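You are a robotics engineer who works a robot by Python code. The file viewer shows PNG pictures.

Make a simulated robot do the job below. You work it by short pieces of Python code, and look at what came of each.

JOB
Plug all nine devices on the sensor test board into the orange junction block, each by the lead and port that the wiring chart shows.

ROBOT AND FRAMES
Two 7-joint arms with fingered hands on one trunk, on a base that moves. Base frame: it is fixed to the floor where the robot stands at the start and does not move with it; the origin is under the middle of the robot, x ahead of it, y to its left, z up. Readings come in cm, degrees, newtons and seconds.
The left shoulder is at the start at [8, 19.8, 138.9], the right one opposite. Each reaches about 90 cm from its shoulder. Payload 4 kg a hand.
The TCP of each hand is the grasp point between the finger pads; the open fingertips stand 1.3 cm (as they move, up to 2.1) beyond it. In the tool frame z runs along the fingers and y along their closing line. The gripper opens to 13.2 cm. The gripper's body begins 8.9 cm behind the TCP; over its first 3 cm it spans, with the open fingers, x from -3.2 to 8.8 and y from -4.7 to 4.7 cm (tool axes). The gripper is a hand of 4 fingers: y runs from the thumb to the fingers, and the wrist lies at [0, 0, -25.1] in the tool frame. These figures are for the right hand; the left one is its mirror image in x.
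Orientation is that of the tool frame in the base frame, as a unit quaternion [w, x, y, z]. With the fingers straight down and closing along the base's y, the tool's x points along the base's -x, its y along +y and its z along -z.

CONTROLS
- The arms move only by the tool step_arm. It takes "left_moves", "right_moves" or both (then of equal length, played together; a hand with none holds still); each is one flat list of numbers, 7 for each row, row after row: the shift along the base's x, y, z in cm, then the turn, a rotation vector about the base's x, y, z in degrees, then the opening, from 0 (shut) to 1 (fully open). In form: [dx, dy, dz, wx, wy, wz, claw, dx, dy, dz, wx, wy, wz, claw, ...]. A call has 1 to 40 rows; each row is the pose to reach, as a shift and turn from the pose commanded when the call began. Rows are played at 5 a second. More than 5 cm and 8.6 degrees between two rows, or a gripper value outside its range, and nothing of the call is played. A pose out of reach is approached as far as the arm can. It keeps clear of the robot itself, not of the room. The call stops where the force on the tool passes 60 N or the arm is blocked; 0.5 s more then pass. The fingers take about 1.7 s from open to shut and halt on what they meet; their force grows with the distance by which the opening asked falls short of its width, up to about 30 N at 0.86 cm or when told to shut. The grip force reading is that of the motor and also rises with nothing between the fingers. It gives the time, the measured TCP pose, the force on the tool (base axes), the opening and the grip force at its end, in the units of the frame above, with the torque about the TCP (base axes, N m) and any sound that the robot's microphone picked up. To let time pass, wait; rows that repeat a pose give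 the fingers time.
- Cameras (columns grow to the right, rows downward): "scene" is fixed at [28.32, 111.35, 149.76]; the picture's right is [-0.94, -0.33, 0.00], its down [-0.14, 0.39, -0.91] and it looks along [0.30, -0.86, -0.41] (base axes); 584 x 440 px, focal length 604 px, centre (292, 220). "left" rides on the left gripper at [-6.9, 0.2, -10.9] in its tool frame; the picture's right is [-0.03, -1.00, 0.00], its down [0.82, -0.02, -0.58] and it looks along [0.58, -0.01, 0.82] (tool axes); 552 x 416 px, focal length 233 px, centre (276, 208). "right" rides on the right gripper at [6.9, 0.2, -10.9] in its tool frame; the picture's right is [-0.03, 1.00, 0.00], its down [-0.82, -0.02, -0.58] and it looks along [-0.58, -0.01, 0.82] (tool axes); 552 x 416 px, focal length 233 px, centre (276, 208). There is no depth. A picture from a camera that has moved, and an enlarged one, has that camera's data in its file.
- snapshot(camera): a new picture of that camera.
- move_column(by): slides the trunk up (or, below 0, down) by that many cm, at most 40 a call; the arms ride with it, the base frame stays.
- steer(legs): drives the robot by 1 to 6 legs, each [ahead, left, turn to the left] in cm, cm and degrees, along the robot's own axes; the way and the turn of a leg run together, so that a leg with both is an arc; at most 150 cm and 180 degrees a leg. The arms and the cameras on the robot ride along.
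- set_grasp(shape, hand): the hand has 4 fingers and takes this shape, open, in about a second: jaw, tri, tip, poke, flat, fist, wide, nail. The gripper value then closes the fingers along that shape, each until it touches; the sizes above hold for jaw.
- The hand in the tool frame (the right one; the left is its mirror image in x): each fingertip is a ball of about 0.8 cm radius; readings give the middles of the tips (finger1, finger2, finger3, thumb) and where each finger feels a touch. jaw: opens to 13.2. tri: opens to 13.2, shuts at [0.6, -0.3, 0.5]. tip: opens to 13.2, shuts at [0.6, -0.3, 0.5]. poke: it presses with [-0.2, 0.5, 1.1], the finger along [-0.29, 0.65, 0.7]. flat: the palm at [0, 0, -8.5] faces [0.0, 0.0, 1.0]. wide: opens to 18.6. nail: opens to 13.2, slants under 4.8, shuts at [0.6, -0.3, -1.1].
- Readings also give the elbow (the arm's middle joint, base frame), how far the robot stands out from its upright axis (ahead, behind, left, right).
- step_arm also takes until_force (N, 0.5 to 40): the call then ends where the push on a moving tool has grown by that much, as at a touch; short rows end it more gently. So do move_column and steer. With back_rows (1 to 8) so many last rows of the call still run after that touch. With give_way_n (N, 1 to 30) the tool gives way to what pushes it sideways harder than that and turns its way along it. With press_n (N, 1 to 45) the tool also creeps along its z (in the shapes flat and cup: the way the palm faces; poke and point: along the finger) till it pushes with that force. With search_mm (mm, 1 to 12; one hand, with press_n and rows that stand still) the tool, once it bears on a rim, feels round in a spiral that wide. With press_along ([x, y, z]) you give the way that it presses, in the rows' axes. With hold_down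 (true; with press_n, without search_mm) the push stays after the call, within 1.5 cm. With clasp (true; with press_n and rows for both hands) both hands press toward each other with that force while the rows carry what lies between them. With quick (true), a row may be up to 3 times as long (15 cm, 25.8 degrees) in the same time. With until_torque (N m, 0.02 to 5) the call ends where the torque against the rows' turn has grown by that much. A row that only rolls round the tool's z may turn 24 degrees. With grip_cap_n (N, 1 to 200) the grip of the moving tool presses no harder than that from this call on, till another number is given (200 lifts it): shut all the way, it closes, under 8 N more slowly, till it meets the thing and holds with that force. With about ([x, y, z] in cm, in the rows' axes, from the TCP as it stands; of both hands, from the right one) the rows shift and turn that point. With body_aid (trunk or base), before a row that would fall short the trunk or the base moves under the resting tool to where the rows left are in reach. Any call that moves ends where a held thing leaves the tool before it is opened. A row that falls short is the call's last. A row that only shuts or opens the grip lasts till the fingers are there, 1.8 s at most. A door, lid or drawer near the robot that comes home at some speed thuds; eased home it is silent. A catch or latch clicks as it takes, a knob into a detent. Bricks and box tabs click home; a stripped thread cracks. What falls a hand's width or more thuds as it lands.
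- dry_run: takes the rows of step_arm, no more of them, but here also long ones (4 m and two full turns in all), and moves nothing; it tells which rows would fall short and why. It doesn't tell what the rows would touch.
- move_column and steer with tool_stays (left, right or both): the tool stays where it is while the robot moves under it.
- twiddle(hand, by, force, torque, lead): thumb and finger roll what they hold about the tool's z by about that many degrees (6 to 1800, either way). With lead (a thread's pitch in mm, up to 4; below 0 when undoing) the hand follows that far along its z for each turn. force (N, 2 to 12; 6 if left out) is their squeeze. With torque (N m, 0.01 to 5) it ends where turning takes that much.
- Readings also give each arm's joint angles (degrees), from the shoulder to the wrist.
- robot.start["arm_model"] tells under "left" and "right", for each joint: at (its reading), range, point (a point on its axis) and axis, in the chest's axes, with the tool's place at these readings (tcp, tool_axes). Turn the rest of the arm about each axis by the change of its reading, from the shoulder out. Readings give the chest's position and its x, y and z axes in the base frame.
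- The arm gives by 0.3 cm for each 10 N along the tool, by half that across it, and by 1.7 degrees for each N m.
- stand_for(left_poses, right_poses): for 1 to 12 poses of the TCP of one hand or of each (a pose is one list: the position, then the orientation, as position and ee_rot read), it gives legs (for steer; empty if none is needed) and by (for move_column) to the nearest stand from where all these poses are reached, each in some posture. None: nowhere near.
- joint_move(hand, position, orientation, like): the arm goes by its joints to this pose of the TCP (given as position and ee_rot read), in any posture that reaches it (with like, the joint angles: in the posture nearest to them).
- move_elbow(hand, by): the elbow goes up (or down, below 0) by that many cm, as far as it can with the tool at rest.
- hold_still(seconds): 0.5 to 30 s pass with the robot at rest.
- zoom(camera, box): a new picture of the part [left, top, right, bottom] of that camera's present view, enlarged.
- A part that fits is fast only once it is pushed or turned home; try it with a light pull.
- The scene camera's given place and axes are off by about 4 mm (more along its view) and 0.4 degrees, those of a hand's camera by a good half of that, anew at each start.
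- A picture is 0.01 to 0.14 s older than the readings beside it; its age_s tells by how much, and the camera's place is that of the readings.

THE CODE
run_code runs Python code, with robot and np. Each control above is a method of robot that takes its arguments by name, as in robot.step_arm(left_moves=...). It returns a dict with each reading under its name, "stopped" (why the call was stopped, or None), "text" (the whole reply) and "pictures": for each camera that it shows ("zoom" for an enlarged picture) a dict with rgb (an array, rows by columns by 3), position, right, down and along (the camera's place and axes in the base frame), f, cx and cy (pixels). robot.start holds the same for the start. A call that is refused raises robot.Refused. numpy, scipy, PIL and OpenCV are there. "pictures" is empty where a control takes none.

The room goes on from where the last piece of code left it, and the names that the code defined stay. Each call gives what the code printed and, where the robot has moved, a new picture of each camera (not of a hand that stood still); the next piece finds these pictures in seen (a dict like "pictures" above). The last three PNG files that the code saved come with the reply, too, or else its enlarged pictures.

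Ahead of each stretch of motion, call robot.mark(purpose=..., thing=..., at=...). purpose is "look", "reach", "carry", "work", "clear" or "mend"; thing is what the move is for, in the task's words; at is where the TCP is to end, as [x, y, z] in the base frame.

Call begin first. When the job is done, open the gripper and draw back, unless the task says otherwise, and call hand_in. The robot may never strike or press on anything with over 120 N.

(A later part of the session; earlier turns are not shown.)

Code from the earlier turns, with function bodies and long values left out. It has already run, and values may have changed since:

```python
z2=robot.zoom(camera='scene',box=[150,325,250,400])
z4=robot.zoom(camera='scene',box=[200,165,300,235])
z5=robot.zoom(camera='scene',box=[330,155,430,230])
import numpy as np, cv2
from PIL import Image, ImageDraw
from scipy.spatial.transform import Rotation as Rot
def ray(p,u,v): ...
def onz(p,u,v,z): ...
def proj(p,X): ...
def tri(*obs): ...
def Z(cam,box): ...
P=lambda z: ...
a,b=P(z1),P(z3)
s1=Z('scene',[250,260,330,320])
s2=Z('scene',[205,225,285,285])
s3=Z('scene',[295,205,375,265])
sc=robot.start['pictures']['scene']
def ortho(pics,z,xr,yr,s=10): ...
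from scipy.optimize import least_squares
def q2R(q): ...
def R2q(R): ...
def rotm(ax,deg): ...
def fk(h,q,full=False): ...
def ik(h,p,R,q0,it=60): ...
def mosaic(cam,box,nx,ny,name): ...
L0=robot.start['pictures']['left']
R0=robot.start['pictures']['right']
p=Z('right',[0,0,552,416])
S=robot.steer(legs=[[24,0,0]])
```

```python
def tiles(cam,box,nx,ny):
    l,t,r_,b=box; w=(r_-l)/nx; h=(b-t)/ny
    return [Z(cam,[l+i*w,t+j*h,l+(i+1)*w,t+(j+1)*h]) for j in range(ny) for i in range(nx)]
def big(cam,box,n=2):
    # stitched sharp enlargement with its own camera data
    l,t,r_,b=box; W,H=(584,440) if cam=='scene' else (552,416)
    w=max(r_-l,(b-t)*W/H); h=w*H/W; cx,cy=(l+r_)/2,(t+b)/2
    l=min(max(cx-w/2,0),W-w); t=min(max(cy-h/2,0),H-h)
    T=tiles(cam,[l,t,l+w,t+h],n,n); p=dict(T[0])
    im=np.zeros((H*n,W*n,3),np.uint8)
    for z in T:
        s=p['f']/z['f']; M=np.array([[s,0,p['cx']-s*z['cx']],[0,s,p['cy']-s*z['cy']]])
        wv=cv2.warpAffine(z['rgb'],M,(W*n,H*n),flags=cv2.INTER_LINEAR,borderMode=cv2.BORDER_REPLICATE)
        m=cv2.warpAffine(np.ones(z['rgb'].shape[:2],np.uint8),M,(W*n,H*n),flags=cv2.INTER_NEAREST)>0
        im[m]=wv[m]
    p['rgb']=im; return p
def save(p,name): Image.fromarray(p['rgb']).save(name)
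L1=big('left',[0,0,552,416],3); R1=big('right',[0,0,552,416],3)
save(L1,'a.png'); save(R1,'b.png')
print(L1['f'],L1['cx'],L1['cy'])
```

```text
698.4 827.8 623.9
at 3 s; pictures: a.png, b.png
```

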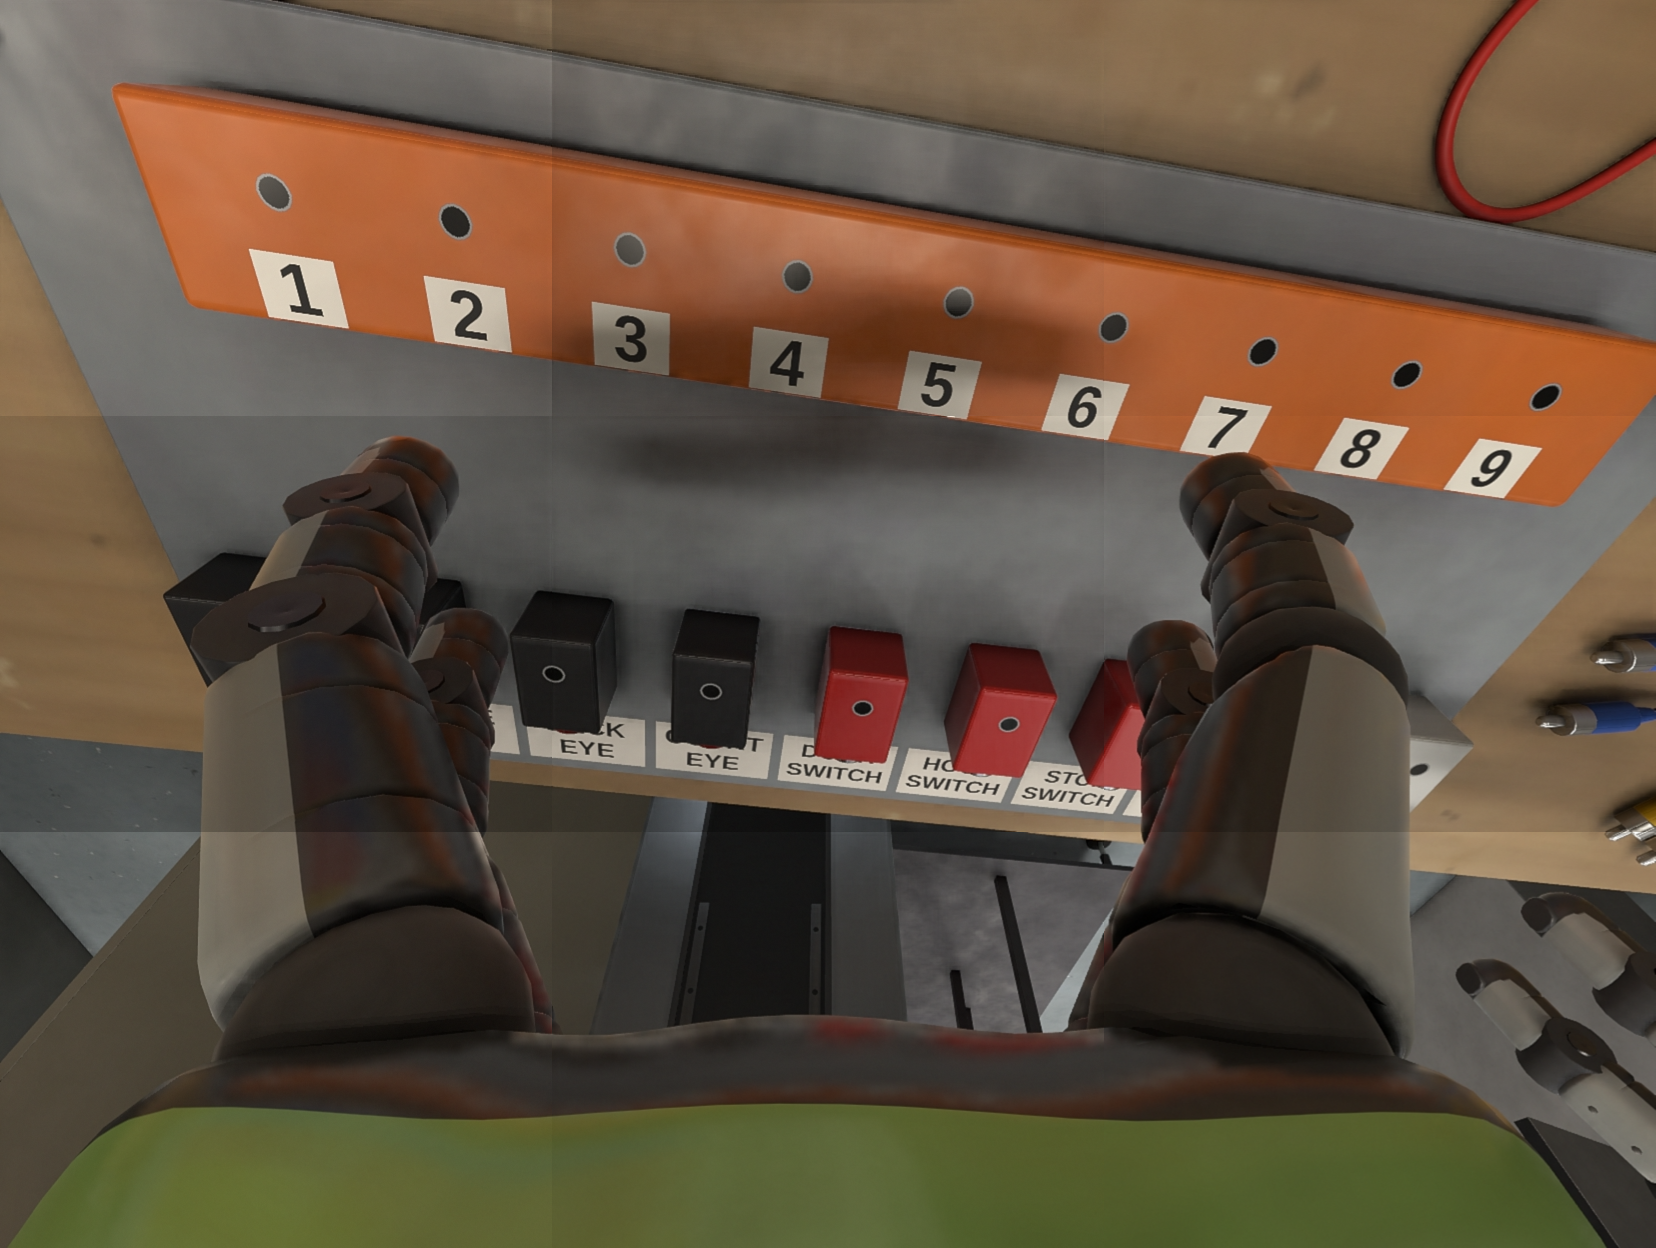

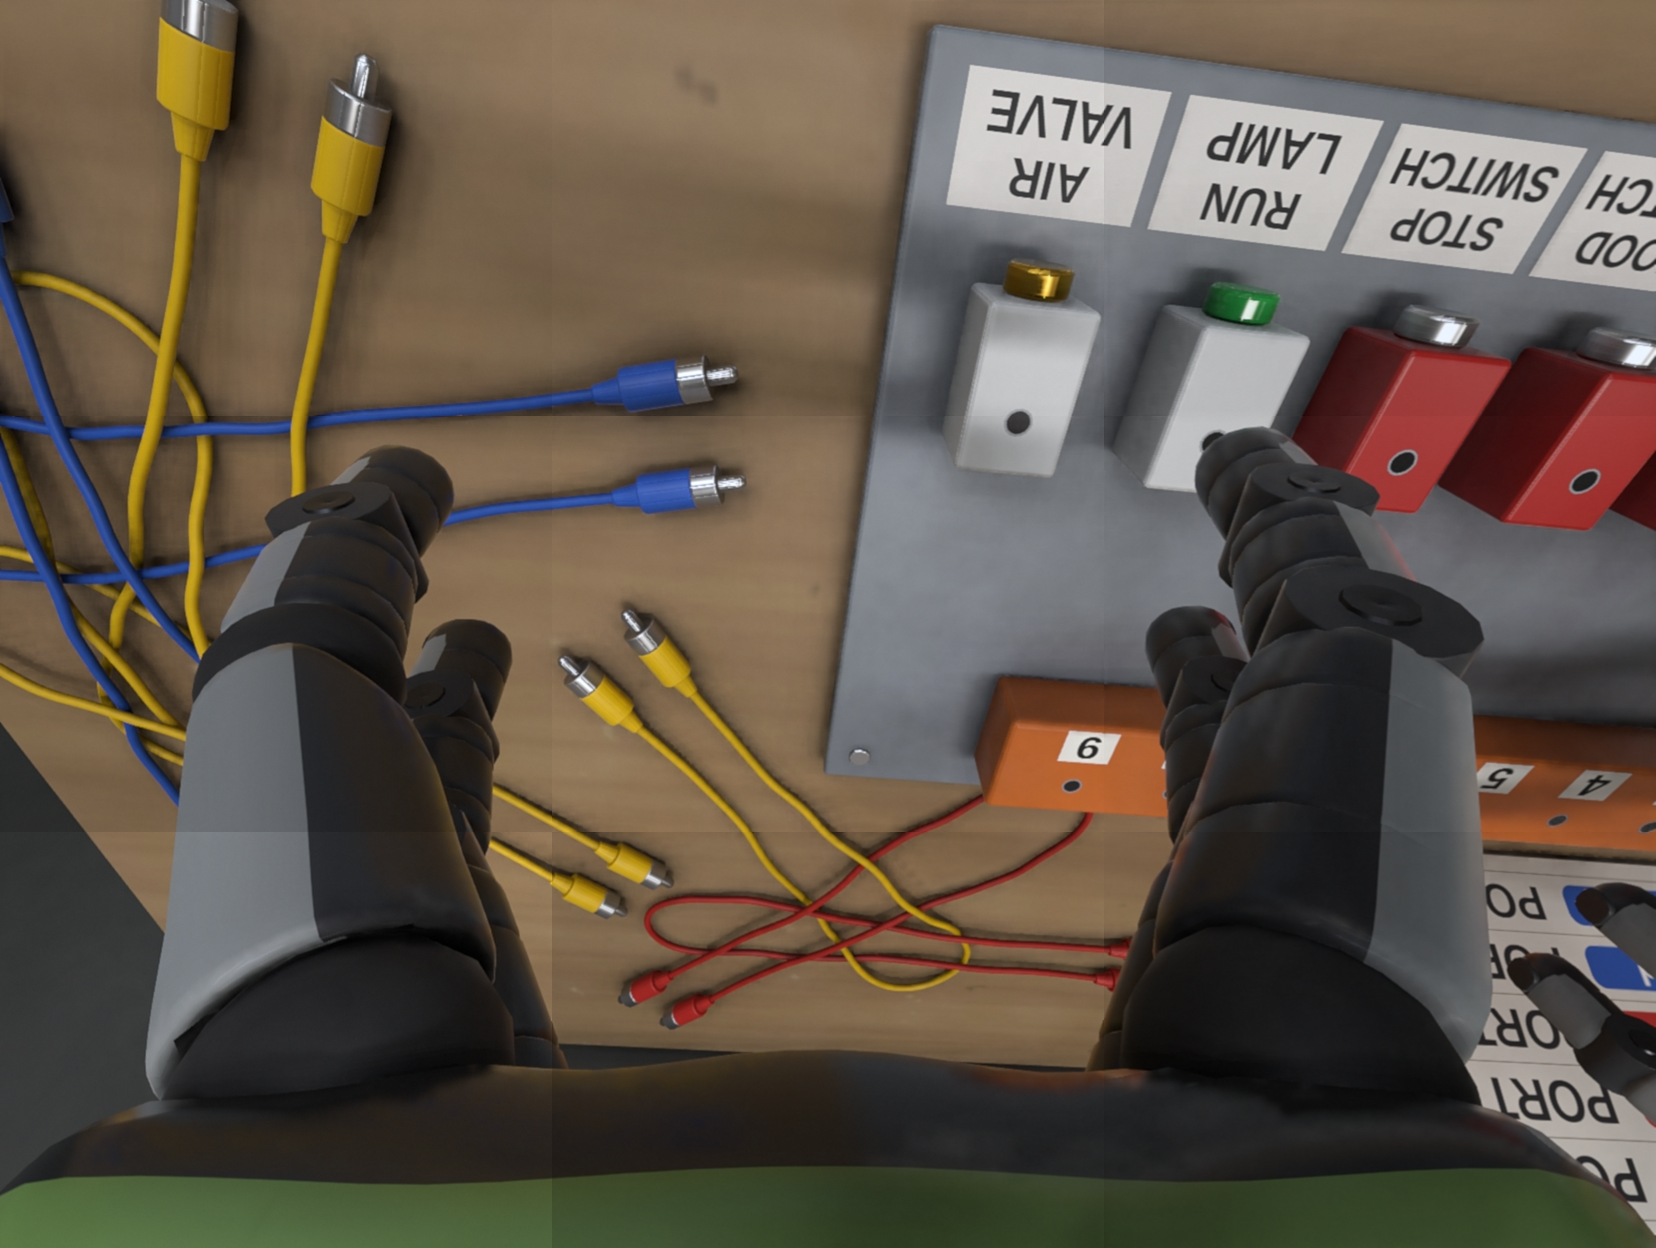

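```python
DEV=['AIR','RUN','STOP','HOOD','DOOR','COUNT','DECK','NOSE','HEAD']
OBS=[]
def addobs(cam,p,d,w=1.0):
    for n,(u,v) in d.items(): OBS.append((cam,{k:p[k] for k in('position','right','down','along','f','cx','cy')},n,u,v,w))
addobs('left',L1,{1:(273.5,192),2:(455,221.5),3:(629.5,249),4:(797,276),5:(958.5,302),6:(1113.5,327),7:(1263,351),8:(1406.5,374.5),9:(1545.5,397),'DECK':(553.5,674),'COUNT':(710.5,691),'DOOR':(862.5,708),'HOOD':(1009.5,724),'AIR':(1418.5,769)})
addobs('right',R1,{'AIR':(1018,422),'STOP':(1402.5,462),'HOOD':(1584.5,481),9:(1071.5,786),4:(1557,820.5)})
addobs('right',b,{9:(407.5,318),8:(455,320),'AIR':(372,216),'RUN':(454,222)})
addobs('scene',s1,dict(HEAD=(169.5,185.5),NOSE=(266.5,94),DECK=(357,9)))
addobs('scene',s3,dict(COUNT=(114,332),DOOR=(191,258.5),HOOD=(265,190),STOP=(335,126),RUN=(399,65.5),AIR=(461,9)))
addobs('scene',s2,{1:(165,238),2:(240,180.5),3:(312,126),4:(380,74.5),5:(445,25)})
addobs('scene',a,{7:(102,399.5),8:(148,365.5),9:(191,333)})
CAL={c:np.zeros(6) for c in('left','right','scene')}
def cor(cam,p,e=None):
    e=CAL[cam] if e is None else e
    M=np.array([p['right'],p['down'],p['along']]).T
    U,_,Vt=np.linalg.svd(M); M=U@Vt
    M2=M@Rot.from_rotvec(np.radians(e[3:])).as_matrix()
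    o=dict(p); o['position']=np.array(p['position'])+M@e[:3]; o['right'],o['down'],o['along']=M2.T
    return o
def sock(n,g=None):
    g=G if g is None else g
    e=np.array([np.sin(g[0]),np.cos(g[0]),0])
    if isinstance(n,str): return g[1:4]+e*g[4]*(DEV.index(n)-4)
    return g[5:8]+e*g[8]*(5-n)
G=np.array([0.14,63,-7,89.6,5.6,77,-9,89.6,4.15])
def BA(verbose=True):
    global G
    cams=list(CAL); keys=sorted({(o[0],)+tuple(o[1]['position']) for o in OBS if o[0]!='scene'})
    def res(x):
        g=x[:9]; out=[]
        for cam,p,n,u,v,w in OBS:
            e=x[9+6*cams.index(cam):15+6*cams.index(cam)].copy()
            if cam!='scene':
                i=keys.index((cam,)+tuple(p['position'])); e=e+x[27+6*i:33+6*i]
            q=cor(cam,p,e); X=sock(n,g); dist=np.linalg.norm(X-q['position'])
            out+=list(w*(proj(q,X)-[u,v])/p['f']*dist/0.03)
        for i,c in enumerate(cams):
            s=0.4 if c=='scene' else 0.22
            out+=list(x[9+6*i:15+6*i]/np.array([s,s,s*(1.5 if c=='scene' else 1),s,s,s]))
        out+=list((x[27:].reshape(-1,6)/np.array([.05,.05,.05,.1,.1,.1])).ravel())
        return np.array(out)
    x0=np.r_[G,np.concatenate([CAL[c] for c in cams]),np.zeros(6*len(keys))]
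    s=least_squares(res,x0); G=s.x[:9]
    for i,c in enumerate(cams): CAL[c]=s.x[9+6*i:15+6*i]
    sd=np.sqrt(np.diag(np.linalg.inv(s.jac.T@s.jac)))
    if verbose: print('G',np.degrees(G[0]),G[1:],'sd',sd[1:9]);print(CAL);print('rms',np.sqrt(np.mean(s.fun[:2*len(OBS)]**2)),'max',np.abs(s.fun[:2*len(OBS)]).max());print('per view',s.x[27:].reshape(-1,6))
BA()
for n in DEV+list(range(1,10)): print(n,sock(n))
r1,r0=cor('right',R1),cor('right',b)
print('ytip',tri((r1,563,658),(r0,166,253),(cor('scene',a),411,261)),tri((r1,627,612),(r0,197,237),(cor('scene',a),438,288)))
print('btip',tri((r1,737,374),(r0,255,170)),tri((r1,746,482),(r0,255,201)))
```

```text
G 7.438345766712166 [62.82 -7.39 90.19  5.69 76.98 -9.22 90.17  4.19] sd [0.16 0.15 0.16 0.02 0.17 0.16 0.17 0.01]
{'left': array([ 0.08, -0.04, -0.24, -0.18, -0.21,  0.3 ]), 'right': array([ 0.14, -0.13, -0.  ,  0.02,  0.21, -0.13]), 'scene': array([ 0.3 ,  0.23,  0.6 ,  0.44, -0.09, -0.21])}
rms 0.45373963316011234 max 1.3812350868321104
per view [[ 0.   -0.   -0.01 -0.04 -0.04  0.06]
 [-0.   -0.02 -0.01 -0.01 -0.    0.  ]
 [ 0.01  0.01  0.01  0.01  0.05 -0.03]]
AIR [ 59.87 -29.95  90.19]
RUN [ 60.61 -24.31  90.19]
STOP [ 61.34 -18.67  90.19]
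HOOD [ 62.08 -13.03  90.19]
DOOR [62.82 -7.39 90.19]
COUNT [63.55 -1.74 90.19]
DECK [64.29  3.9  90.19]
NOSE [65.03  9.54 90.19]
HEAD [65.76 15.18 90.19]
1 [79.15  7.4  90.17]
2 [78.61  3.24 90.17]
3 [78.07 -0.91 90.17]
4 [77.52 -5.07 90.17]
5 [76.98 -9.22 90.17]
6 [ 76.44 -13.38  90.17]
7 [ 75.9  -17.53  90.17]
8 [ 75.35 -21.69  90.17]
9 [ 74.81 -25.84  90.17]
ytip (array([ 70.39, -46.34,  86.72]), [0.07, 0.06, 0.01]) (array([ 68.21, -43.37,  86.65]), [0.06, 0.07, 0.04])
btip (array([ 59.26, -38.05,  86.79]), [0.07, 0.07]) (array([ 62.88, -38.18,  86.87]), [0.01, 0.01])
at 3 s; pictures: none, as the robot has not moved
```

```python
TZ=86.0
A1=ortho([r1],86.4,(44,108),(-76,-10),14)
A2=ortho([cor('scene',t) for t in tiles_old] if 'tiles_old' in globals() else [cor('scene',sc),cor('scene',a),cor('scene',z4),cor('scene',z5)] if not 'pictures' in z4 else [cor('scene',sc),cor('scene',P(z5)),cor('scene',P(z4)),cor('scene',a)],86.4,(44,108),(-76,-10),14)
A1.save('a.png');A2.save('b.png')
save(big('right',[0,60,120,280],2),'c.png')
```

```text
at 3 s; pictures: a.png, b.png, c.png
```

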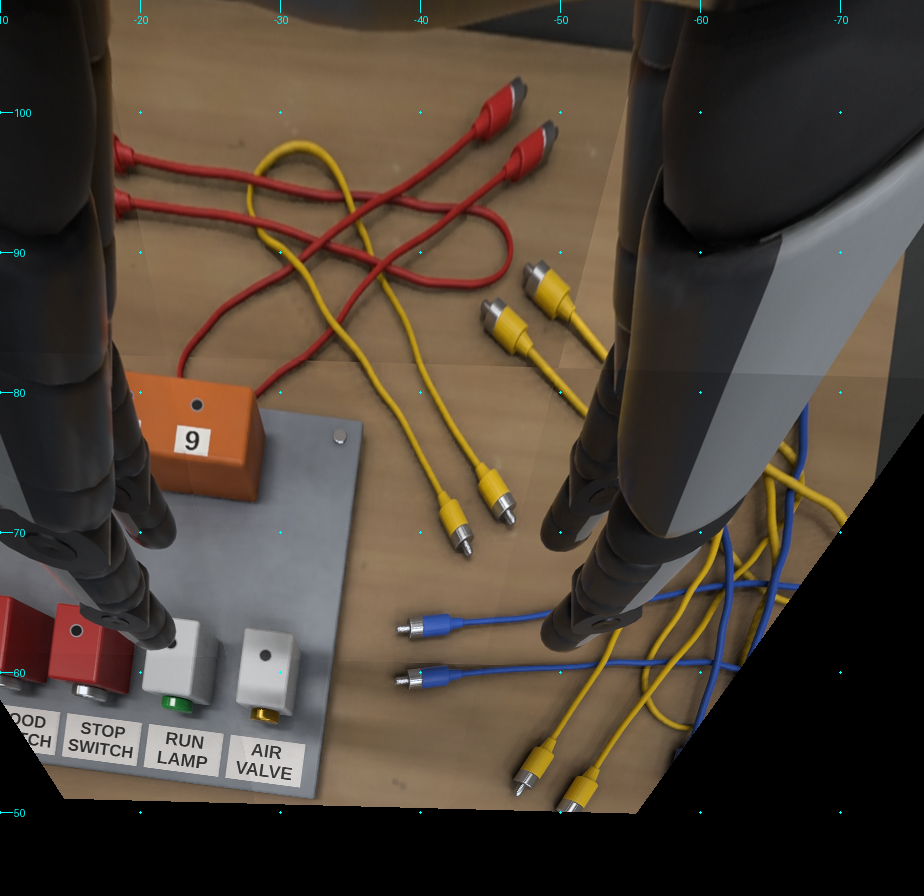

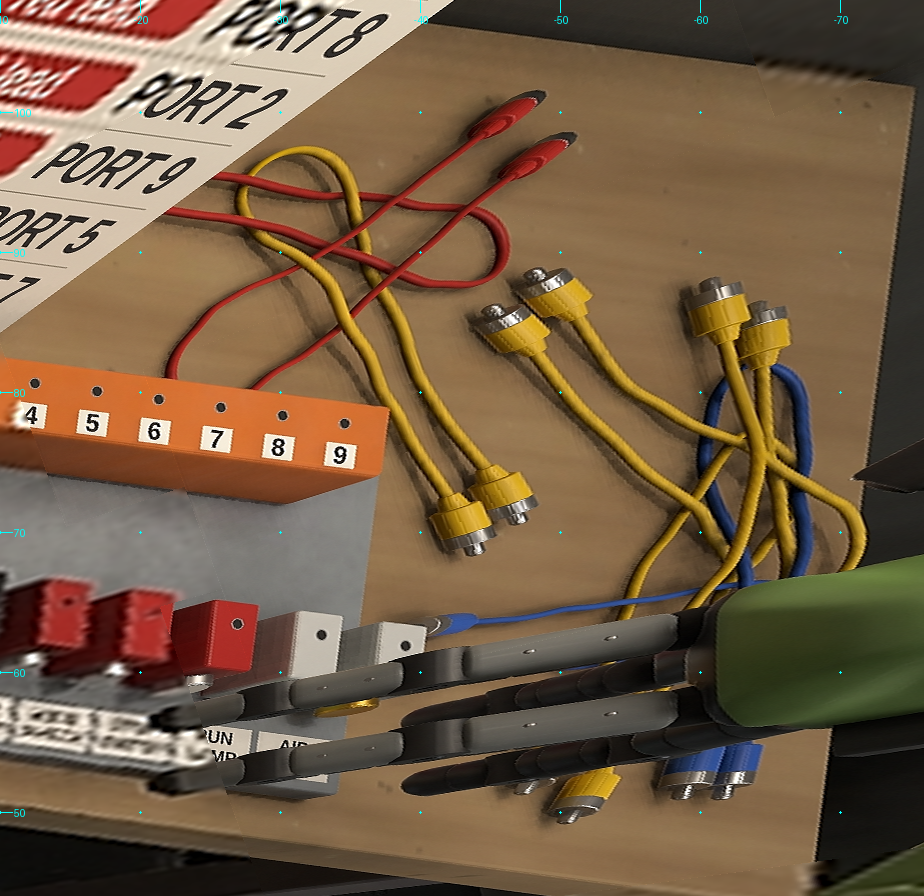

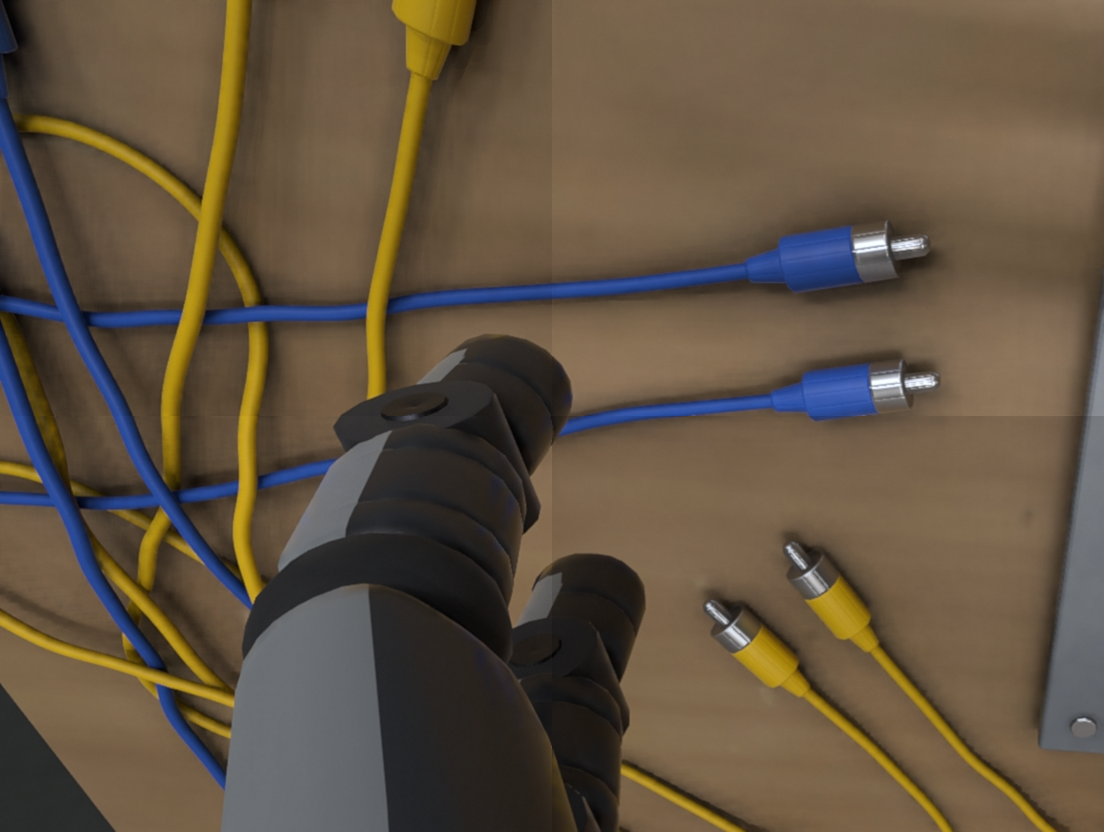

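```python
from scipy.spatial.transform import Slerp
from scipy.interpolate import PchipInterpolator, CubicSpline
UP=np.array([0,0,1.])
def unit(v): v=np.asarray(v,float); return v/np.linalg.norm(v)
def frame(h,yaw,el,cam_up=False):
    # fingers point along heading yaw, el degrees below level; camera on the upper or lower side
    d=np.array([np.cos(np.radians(yaw)),np.sin(np.radians(yaw)),0]);a=np.radians(el)
    z=d*np.cos(a)-UP*np.sin(a); u=d*np.sin(a)+UP*np.cos(a)
    c=u if cam_up else -u
    x=c if h=='right' else -c
    return np.array([x,np.cross(z,x),z]).T
def pose(h): return np.array(S[h+'_position'],float),q2R(S[h+'_ee_rot'])
GRIP={'left':1.0,'right':1.0}
def rows_for(h,wps,v=4.0,w=7.5,n=None,ease=True):
    # wps: list of (pos,R,grip); smooth path from the present pose
    p0,R0=pose(h); Ps=[p0]+[np.array(x[0],float) for x in wps]; Rs=[R0]+[x[1] for x in wps]; Gs=[GRIP[h]]+[x[2] for x in wps]
    T=[0]
    for i in range(len(wps)):
        ang=np.degrees(Rot.from_matrix(Rs[i+1]@Rs[i].T).magnitude())
        T.append(T[-1]+max(np.linalg.norm(Ps[i+1]-Ps[i])/v,ang/w,abs(Gs[i+1]-Gs[i])/0.15,0.2))
    T=np.array(T); f=PchipInterpolator(T,np.array(Ps)); sl=Slerp(T,Rot.from_matrix(Rs))
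    N=n or int(np.ceil(T[-1]+(1.5 if ease and T[-1]>3 else 0)))
    while True:
        if ease and N>4:
            vel=np.minimum(1,np.minimum(np.arange(1,N+1),np.arange(N,0,-1))/2.5); s=np.cumsum(vel)/vel.sum()*T[-1]
        else: s=np.arange(1,N+1)/N*T[-1]
        s=np.minimum(s,T[-1]); pp=f(s); rr=sl(s)
        dp=np.linalg.norm(np.diff(np.vstack([p0,pp]),axis=0),axis=1).max()
        RR=Rot.concatenate([Rot.from_matrix(R0),rr]); da=np.degrees((RR[1:]*RR[:-1].inv()).magnitude()).max()
        if dp<4.9 and da<8.4: break
        N+=1
    rv=np.degrees((rr*Rot.from_matrix(R0).inv()).as_rotvec())
    return np.c_[pp-p0,rv,np.interp(s,T,Gs)]
def flat(rows): return [round(float(x),4) for x in np.asarray(rows).ravel()]
def brief(h):
    p,R=pose(h)
    print(h,'t',S['t'],'stopped',S['stopped'],'p',p,'z',R[:,2],'F',S[h+'_ft_force'],'gap',S[h+'_finger_gap'],'grip',S[h+'_grasp_force'],'q',S[h+'_joint angles'],'chest',S['chest position'])
    known=('t:','left_','right_','trunk travel','robot x','stands out','chest ')
    for l in S['text'].split('\n'):
        if not l.startswith(known) or 'touch' in l or 'feel' in l: print('   ',l)
def play(h,rows,**k):
    global S
    S=robot.step_arm(**{h+'_moves':flat(rows)},**k); GRIP[h]=float(np.asarray(rows)[-1][6]); brief(h); return S
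def dry(h,rows):
    r=robot.dry_run(**{h+'_moves':flat(rows)}); print(len(rows),'rows:',r['text']); return r
c=cor('scene',P(z2))
tipA,rearA=onz(c,347,184,86.7),onz(c,184,185,86.7); tipB,rearB=onz(c,332,259,86.7),onz(c,164,259,86.7)
print(tipA,rearA,tipB,rearB,np.linalg.norm(tipA-rearA))
dA=unit(tipA-rearA); yawA=np.degrees(np.arctan2(dA[1],dA[0])); print(yawA)
for el in (50,55,60):
    Rg=frame('left',yawA,el); g=tipA-dA*2.8
    rows=rows_for('left',[(g+[0,0,9],Rg,0.25),(g,Rg,0.25)])
    dry('left',rows)
```

```text
[69.49 35.64 86.7 ] [73.93 37.28 86.7 ] [68.32 38.91 86.7 ] [72.78 40.5  86.7 ] 4.730437812446775
-159.7347706531167
20 rows: left hand would fall short: row 18, 19, 20 (row 18: the arm is stretched; short by 2.9 cm and 0.0 degrees; the last pose is in reach with the trunk moved by -10.0 cm; with body_aid the robot looks for a place from which the rows are in reach)
left fingertips at the last pose, as now bent (base frame): [[70.2, 44.1, 85.3], [67.6, 43.2, 87.6], [72.7, 29.3, 87.6], [75.3, 30.3, 85.3]]
20 rows: left hand would fall short: row 19, 20 (row 19: the arm is stretched; short by 0.7 cm and 0.0 degrees; the last pose is in reach with the trunk moved by -5.0 cm; with body_aid the robot looks for a place from which the rows are in reach)
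left fingertips at the last pose, as now bent (base frame): [[70.3, 44.2, 85.4], [67.6, 43.2, 87.4], [72.7, 29.3, 87.4], [75.5, 30.3, 85.4]]
20 rows: every row is in reach
left fingertips at the last pose, as now bent (base frame): [[70.4, 44.2, 85.5], [67.5, 43.1, 87.3], [72.6, 29.3, 87.3], [75.6, 30.3, 85.5]]
at 3 s; pictures: scene
```

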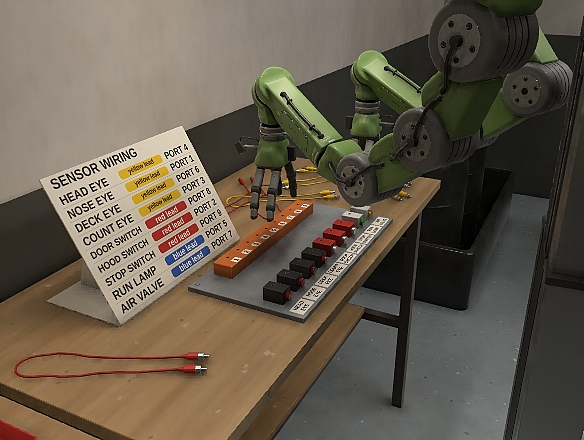

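```python
g=tipA-dA*2.8
robot.mark(purpose='reach',thing='red lead, first plug',at=list(map(float,g)))
S=robot.set_grasp(shape='nail',hand='left')
Rg=frame('left',yawA,58)
play('left',rows_for('left',[(g+[0,0,6],Rg,0.24)]))
print(S['left_fingertips'])
save(big('scene',[130,230,310,400],2),'a.png'); Lp=big('left',[0,0,552,416],2); save(Lp,'b.png')
```

```text
left t 8.0 stopped None p [72.05 36.9  92.86] z [-0.49 -0.18 -0.85] F [0.2, -0.1, -0.5] gap 3.27 grip 0.1 q [22.8, 40.6, 19.7, 19.4, 120.8, 145.3, -150.4] chest [24.12, 0.08, 141.21]
    left joints allow a turn about the tool's z of: [20.0, -330.0]
[[-1.73, 2.42, -1.13], [1.77, 2.48, -1.11], [1.86, -2.45, -1.12], [-1.88, -2.42, -1.09]]
at 8 s; pictures: scene, left, a.png, b.png
```

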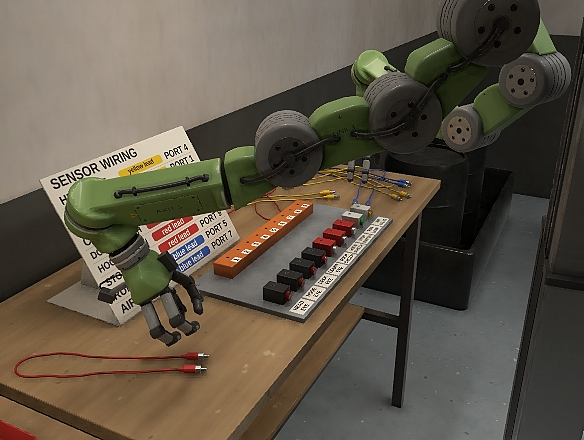

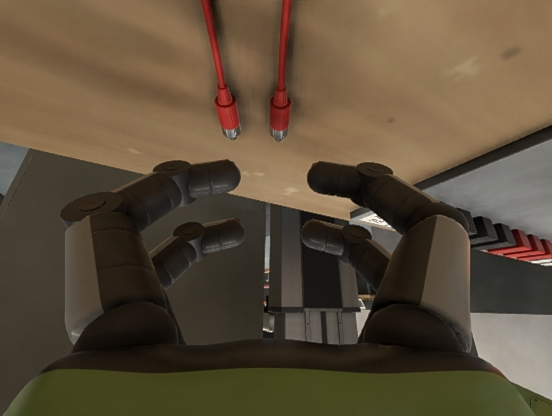

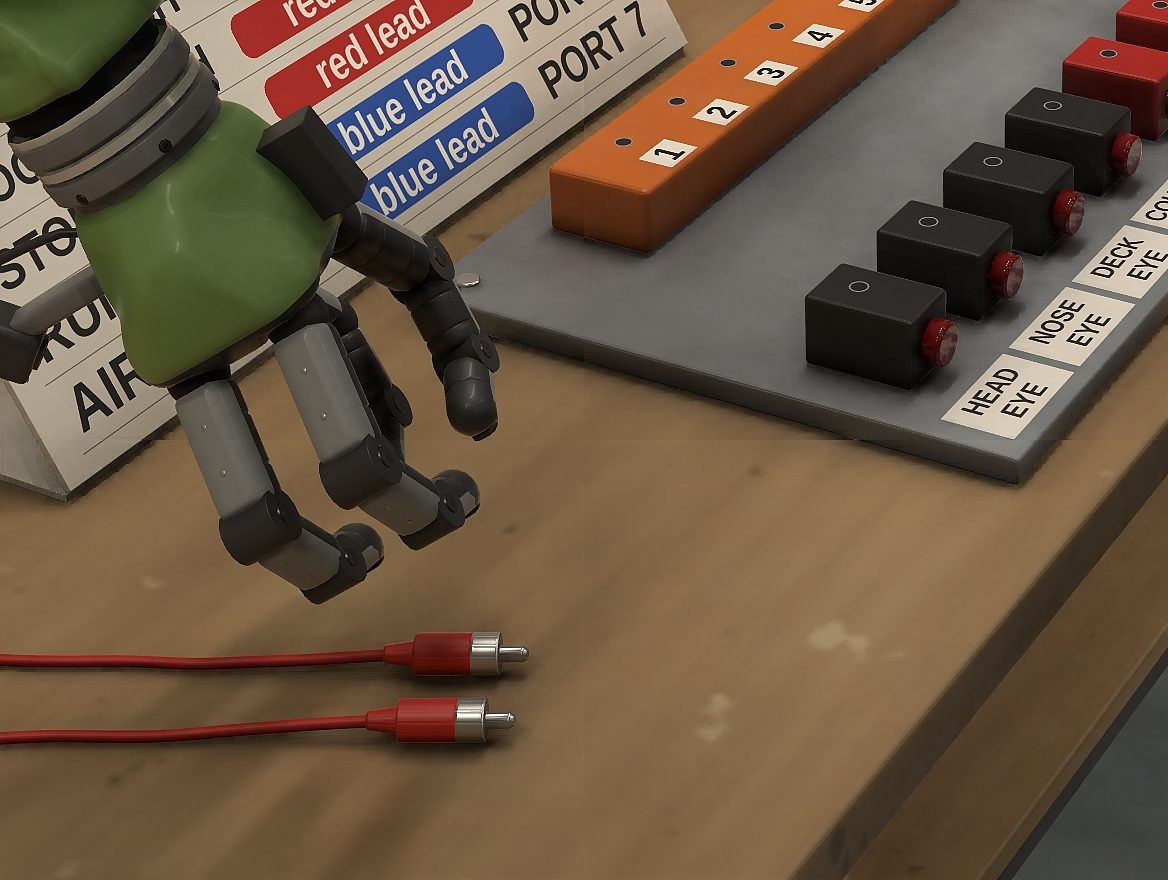

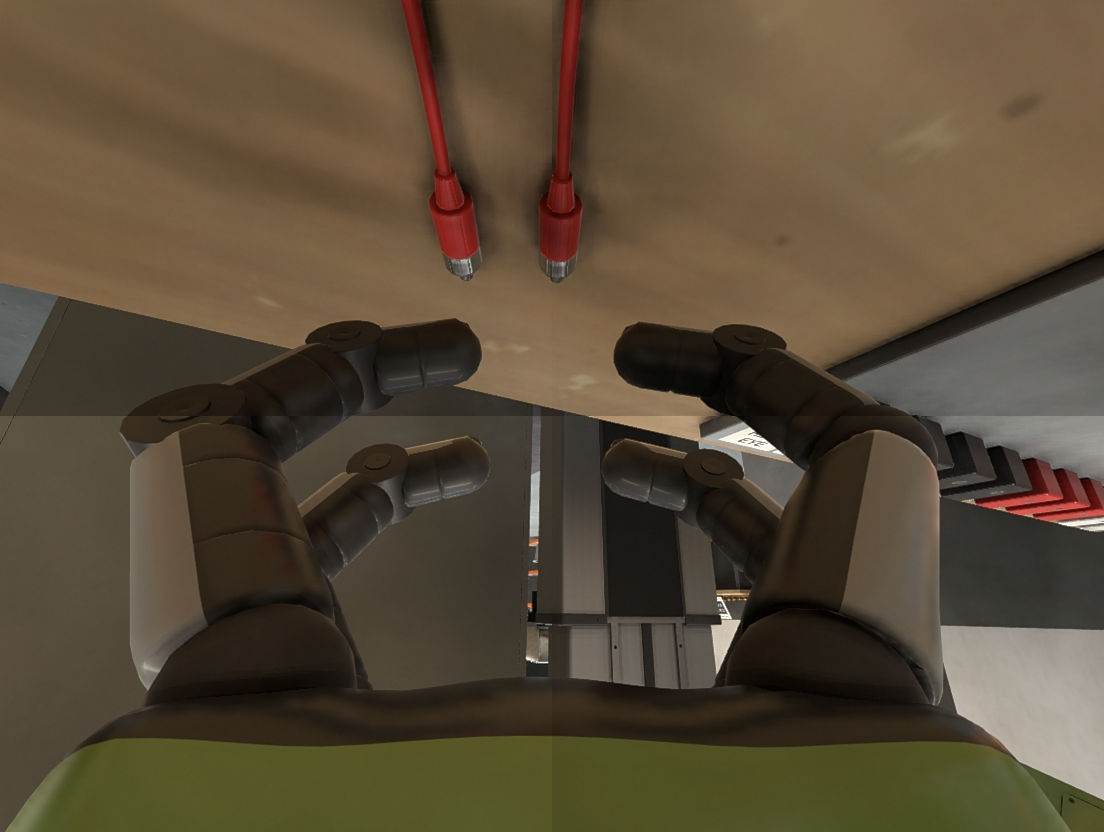

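```python
# planar table: forearm slopes possible for each wrist place (r, dz) from the shoulder
q2,q3,q4=np.meshgrid(np.arange(-62,121,1.5),np.arange(-23,93,1.5),np.arange(4,145,1.5),indexing='ij')
def rz(v,a): a=np.radians(a); return np.stack([v[0]*np.cos(a)-v[1]*np.sin(a),v[0]*np.sin(a)+v[1]*np.cos(a)],-1)
T_,R_,pts,axs=fk('right',[0,0,0,0,0,0,0],True)
l1=(pts[2]-pts[1])[[0,2]];l2=(pts[3]-pts[2])[[0,2]];l3=(pts[5]-pts[3])[[0,2]]
Wp=rz(l1,q2)+rz(l2,q2+q3)+rz(l3,q2+q3+q4); phi=q2+q3+q4-90
ir=np.round(Wp[...,0]).astype(int).ravel();iz=np.round(Wp[...,1]).astype(int).ravel()+70;ph=phi.ravel();m=ir>=0
PMIN=np.full((70,141),999.);PMAX=np.full((70,141),-999.)
np.minimum.at(PMIN,(ir[m],iz[m]),ph[m]);np.maximum.at(PMAX,(ir[m],iz[m]),ph[m])
del q2,q3,q4,Wp,phi,ir,iz,ph,m
def minbend(sh,W,z):
    v=W-sh;r=np.hypot(v[0],v[1])
    if np.linalg.norm(v)>64 or r<12: return 999
    i,j=int(round(r)),int(round(v[2]))+70
    if PMIN[i,j]>900: return 999
    f=np.radians(np.linspace(PMIN[i,j],PMAX[i,j],12)); e=v[:2]/r
    return np.degrees(np.arccos(np.clip(np.cos(f)*(e@z[:2])+np.sin(f)*z[2],-1,1))).min()
PL={'R1':((72,36.6),-160),'Y1':((71,-42.2),-152),'Y2':((84.5,-46.5),40),'Y3':((84,-62),10),'Y4':((54,-48.6),150),'B1':((63,-41.4),95),'B2':((54,-59),170),'R2':((99,-45),-50),'R3':((94,-17),85),'dragged':((68,-50),-90)}
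for n,(xy,yaw) in PL.items():
    R=frame('right',yaw,27,True); W=np.array([*xy,86.8])-25.6*R[:,2]+1.8*R[:,0]
    print(n,'wrist',W)
    for sx in (24,32,40):
        print('  sx',sx,' '.join('%4d'%min(minbend(np.array([sx,sy,sz]),W,R[:,2]) for sz in range(112,143,2)) for sy in range(-90,91,10)))
print('        ',' '.join('%4d'%s for s in range(-90,91,10)))
```

```text
R1 wrist [ 92.67  44.12 100.03]
  sx 24  999  999  999  999  999  999  999  999  999  999  999  999  999  999  999  999  999  999  999
  sx 32  999  999  999  999  999  999  999  999  999  999  999  999  135  130  127  127  999  999  999
  sx 40  999  999  999  999  999  999  999  999  999  999  137  124  118  113  121  109  111  999  999
Y1 wrist [ 90.42 -31.88 100.03]
  sx 24  999  999  999  999  999  999  999  999  999  999  999  999  999  999  999  999  999  999  999
  sx 32  999  999  999  999  132  124  117  116  115  999  999  999  999  999  999  999  999  999  999
  sx 40  999  999  999  124  116  110  116  103  101  102  999  999  999  999  999  999  999  999  999
Y2 wrist [ 67.65 -60.64 100.03]
  sx 24    5   14   24   35   46   54   66   73  999  999  999  999  999  999  999  999  999  999  999
  sx 32    0   10   22   35   49   60   64   73   86  999  999  999  999  999  999  999  999  999  999
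  sx 40    5    4   18   36   52   65   75   75   86  999  999  999  999  999  999  999  999  999  999
Y3 wrist [ 62.34 -65.82 100.03]
  sx 24   19    9    3   16   28   38   45   53  999  999  999  999  999  999  999  999  999  999  999
  sx 32   25   13    1   18   32   44   50   56  999  999  999  999  999  999  999  999  999  999  999
  sx 40   32   19    0   21   39   51   58   61   69  999  999  999  999  999  999  999  999  999  999
Y4 wrist [ 73.05 -59.6  100.03]
  sx 24   98  107  110  104  108  115  122  999  999  999  999  999  999  999  999  999  999  999  999
  sx 32   88   99  107  115  119  121  112  121  999  999  999  999  999  999  999  999  999  999  999
  sx 40   89   97  106  113  120  121  120  111  123  999  999  999  999  999  999  999  999  999  999
B1 wrist [ 64.92 -63.31 100.03]
  sx 24   51   62   73   84   93   92  102  116  999  999  999  999  999  999  999  999  999  999  999
  sx 32   48   58   71   83   96  105   99  121  131  999  999  999  999  999  999  999  999  999  999
  sx 40   41   52   66   82   97  109  114  107  124  999  999  999  999  999  999  999  999  999  999
B2 wrist [ 75.66 -62.82 100.03]
  sx 24  113  123  111  113  127  120  128  999  999  999  999  999  999  999  999  999  999  999  999
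  sx 32  102  102  118  121  119  107  113  122  999  999  999  999  999  999  999  999  999  999  999
  sx 40  106  113  118  121  120  117  113  110  999  999  999  999  999  999  999  999  999  999  999
R2 wrist [ 84.86 -28.15 100.03]
  sx 24  999  999  999  999  999   57   47   39  999  999  999  999  999  999  999  999  999  999  999
  sx 32  999  999  999   74   62   53   44   36   27   20  999  999  999  999  999  999  999  999  999
  sx 40  999  999   83   71   62   55   45   34   24   16    8  999  999  999  999  999  999  999  999
R3 wrist [ 92.08 -38.91 100.03]
  sx 24  999  999  999  999  999  999  999  999  999  999  999  999  999  999  999  999  999  999  999
  sx 32  999  999  999  999   67   74   83  999  999  999  999  999  999  999  999  999  999  999  999
  sx 40  999  999   49   54   64   68   77   86   98  999  999  999  999  999  999  999  999  999  999
dragged wrist [ 68.   -28.01 100.03]
  sx 24  999  999  115  108   88   87   78   68   55   48   43  999  999  999  999  999  999  999  999
  sx 32  999  999  107   95   99   90   78   66   55   45   37   33  999  999  999  999  999  999  999
  sx 40  999  120  114  109  103   91   77   62   49   39   31   26  999  999  999  999  999  999  999
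          -90  -80  -70  -60  -50  -40  -30  -20  -10    0   10   20   30   40   50   60   70   80   90
at 8 s; pictures: none, as the robot has not moved
```

```python
lp=cor('left',big('left',[210,70,310,150],1)); save(lp,'a.png')
zc=big('scene',[60,240,160,330],1); save(zc,'b.png')
p,R=pose('left')
for n,(xy,yaw) in PL.items():
    R=frame('right',yaw,44,False); W=np.array([*xy,86.8])-25.6*R[:,2]-1.8*R[:,0]
    print(n,'wrist',W)
    for sx in (24,32,38):
        print('  sx',sx,' '.join('%4d'%min(minbend(np.array([sx,sy,sz]),W,R[:,2]) for sz in range(120,143,2)) for sy in range(-80,71,10)))
print('        ',' '.join('%4d'%s for s in range(-80,71,10)))
```

```text
R1 wrist [ 88.13  42.47 105.88]
  sx 24  999  999  999  999  999  999  999  999  999  999  999  999  999  999  999  999
  sx 32  999  999  999  999  999  999  999  999  999  999  113  119  102  101  102  999
  sx 38  999  999  999  999  999  999  999  999  999  110  101   96  108  104  101   93
Y1 wrist [ 86.16 -34.14 105.88]
  sx 24  999  999  999  999  999  112  999  999  999  999  999  999  999  999  999  999
  sx 32  999  999  111  103  110  107   95  105  999  999  999  999  999  999  999  999
  sx 38  999  111  101  108  109  105   99   85   89  999  999  999  999  999  999  999
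Y2 wrist [ 71.35 -57.53 105.88]
  sx 24   12   28   37   44   51   53   66  999  999  999  999  999  999  999  999  999
  sx 32   23   28   36   46   56   63   70   77  999  999  999  999  999  999  999  999
  sx 38   22   25   34   46   57   67   71   73  999  999  999  999  999  999  999  999
Y3 wrist [ 67.1  -64.98 105.88]
  sx 24   22   21   25   32   37   40   54  999  999  999  999  999  999  999  999  999
  sx 32   22   18   23   33   42   47   50  999  999  999  999  999  999  999  999  999
  sx 38   23   20   25   35   45   53   50   65  999  999  999  999  999  999  999  999
Y4 wrist [ 68.87 -57.18 105.88]
  sx 24   93  101  106  110  111   96  106  999  999  999  999  999  999  999  999  999
  sx 32   92   99  105  109  113  113   95  109  999  999  999  999  999  999  999  999
  sx 38   88   95  103  108  110  112  109  100  999  999  999  999  999  999  999  999
B1 wrist [ 64.5  -58.5  105.88]
  sx 24   58   66   76   85   93   96   95  999  999  999  999  999  999  999  999  999
  sx 32   54   62   74   85   95  102  103  102  999  999  999  999  999  999  999  999
  sx 38   48   60   74   88   96  104  108   98  999  999  999  999  999  999  999  999
B2 wrist [ 70.9  -61.98 105.88]
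  sx 24  104  109  113  111   95  102  999  999  999  999  999  999  999  999  999  999
  sx 32  106  110  113  113  111  105   98  999  999  999  999  999  999  999  999  999
  sx 38  103  107  110  109  110  106  100  104  999  999  999  999  999  999  999  999
R2 wrist [ 87.97 -31.85 105.88]
  sx 24  999  999  999  999  999  999  999  999  999  999  999  999  999  999  999  999
  sx 32  999  999  999   57   47   39   33   31  999  999  999  999  999  999  999  999
  sx 38  999  999   62   58   49   42   33   22   23  999  999  999  999  999  999  999
R3 wrist [ 92.5  -34.1  105.88]
  sx 24  999  999  999  999  999  999  999  999  999  999  999  999  999  999  999  999
  sx 32  999  999  999  999   69   74   84  999  999  999  999  999  999  999  999  999
  sx 38  999  999   52   55   59   66   74   85  999  999  999  999  999  999  999  999
dragged wrist [ 68.   -32.84 105.88]
  sx 24  999   94   81   88   80   72   63   53   41   53  999  999  999  999  999  999
  sx 32  113   87   97   91   81   70   59   51   43   33  999  999  999  999  999  999
  sx 38   98  103  100   91   81   69   56   47   40   26   34  999  999  999  999  999
          -80  -70  -60  -50  -40  -30  -20  -10    0   10   20   30   40   50   60   70
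at 8 s; pictures: a.png, b.png
```

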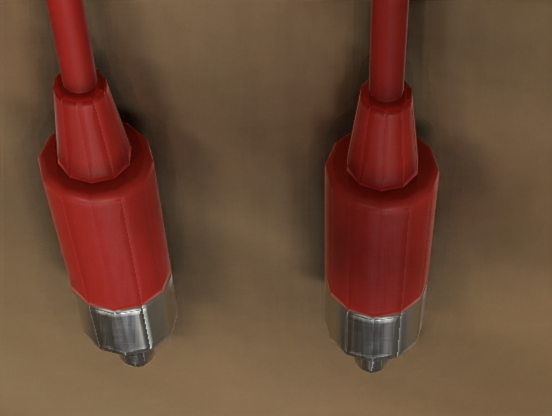

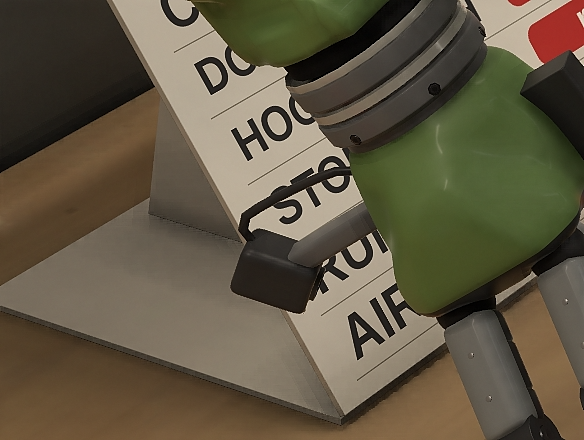

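```python
PROF=[(0,0.0),(0.15,0.2),(0.9,0.2),(0.9,0.68),(1.9,0.69),(3.8,0.69),(3.8,0.42),(4.78,0.28)]
def perp(d):
    a_=np.cross(d,[0.3,0.2,0.9]); a_=unit(a_); return a_,np.cross(d,a_)
def circ(c,d,r,n=40):
    a_,b_=perp(d); t=np.linspace(0,2*np.pi,n); return c+r*(np.outer(np.cos(t),a_)+np.outer(np.sin(t),b_))
def draw(p,plugs=(),balls=(),pts=(),socks=(),name=None,scale=1):
    I=Image.fromarray(p['rgb'])
    if scale!=1: I=I.resize((I.width*scale,I.height*scale),Image.LANCZOS)
    D=ImageDraw.Draw(I)
    def pl(X,col): D.line([tuple(x) for x in proj(p,X)*scale],fill=col)
    for tip,d in plugs:
        for s_,r_ in PROF[1:]: pl(circ(tip-d*s_,d,r_),'cyan')
    for c_ in balls: pl(circ(c_,unit(c_-p['position']),0.8),'lime')
    for c_ in socks: pl(circ(c_,UP,0.42),'lime')
    for X in pts:
        u,v=proj(p,X)*scale; D.line([u-5,v,u+5,v],fill='magenta');D.line([u,v-5,u,v+5],fill='magenta')
    if name: I.save(name)
    return I
def tipsW(h):
    p,R=pose(h); return p+np.array(S[h+'_fingertips'])@R.T
print(tri((lp,371,364),(c,342,184)),tri((lp,385,94),(c,184,185)))
print(tri((lp,138,358),(c,327,259)),tri((lp,80,86),(c,164,259)))
draw(lp,plugs=[(tipA,dA),(tipB,unit(tipB-rearB))],name='a.png',scale=2)
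lq=cor('left',big('left',[190,140,360,268],2))
draw(lq,balls=tipsW('left'),name='b.png')
```

```text
(array([69.6 , 35.69, 86.75]), [0.04, 0.04]) (array([73.93, 37.24, 86.7 ]), [0.02, 0.02])
(array([68.43, 38.93, 86.74]), [0.05, 0.05]) (array([72.77, 40.48, 86.71]), [0.03, 0.03])
at 8 s; pictures: a.png, b.png
```

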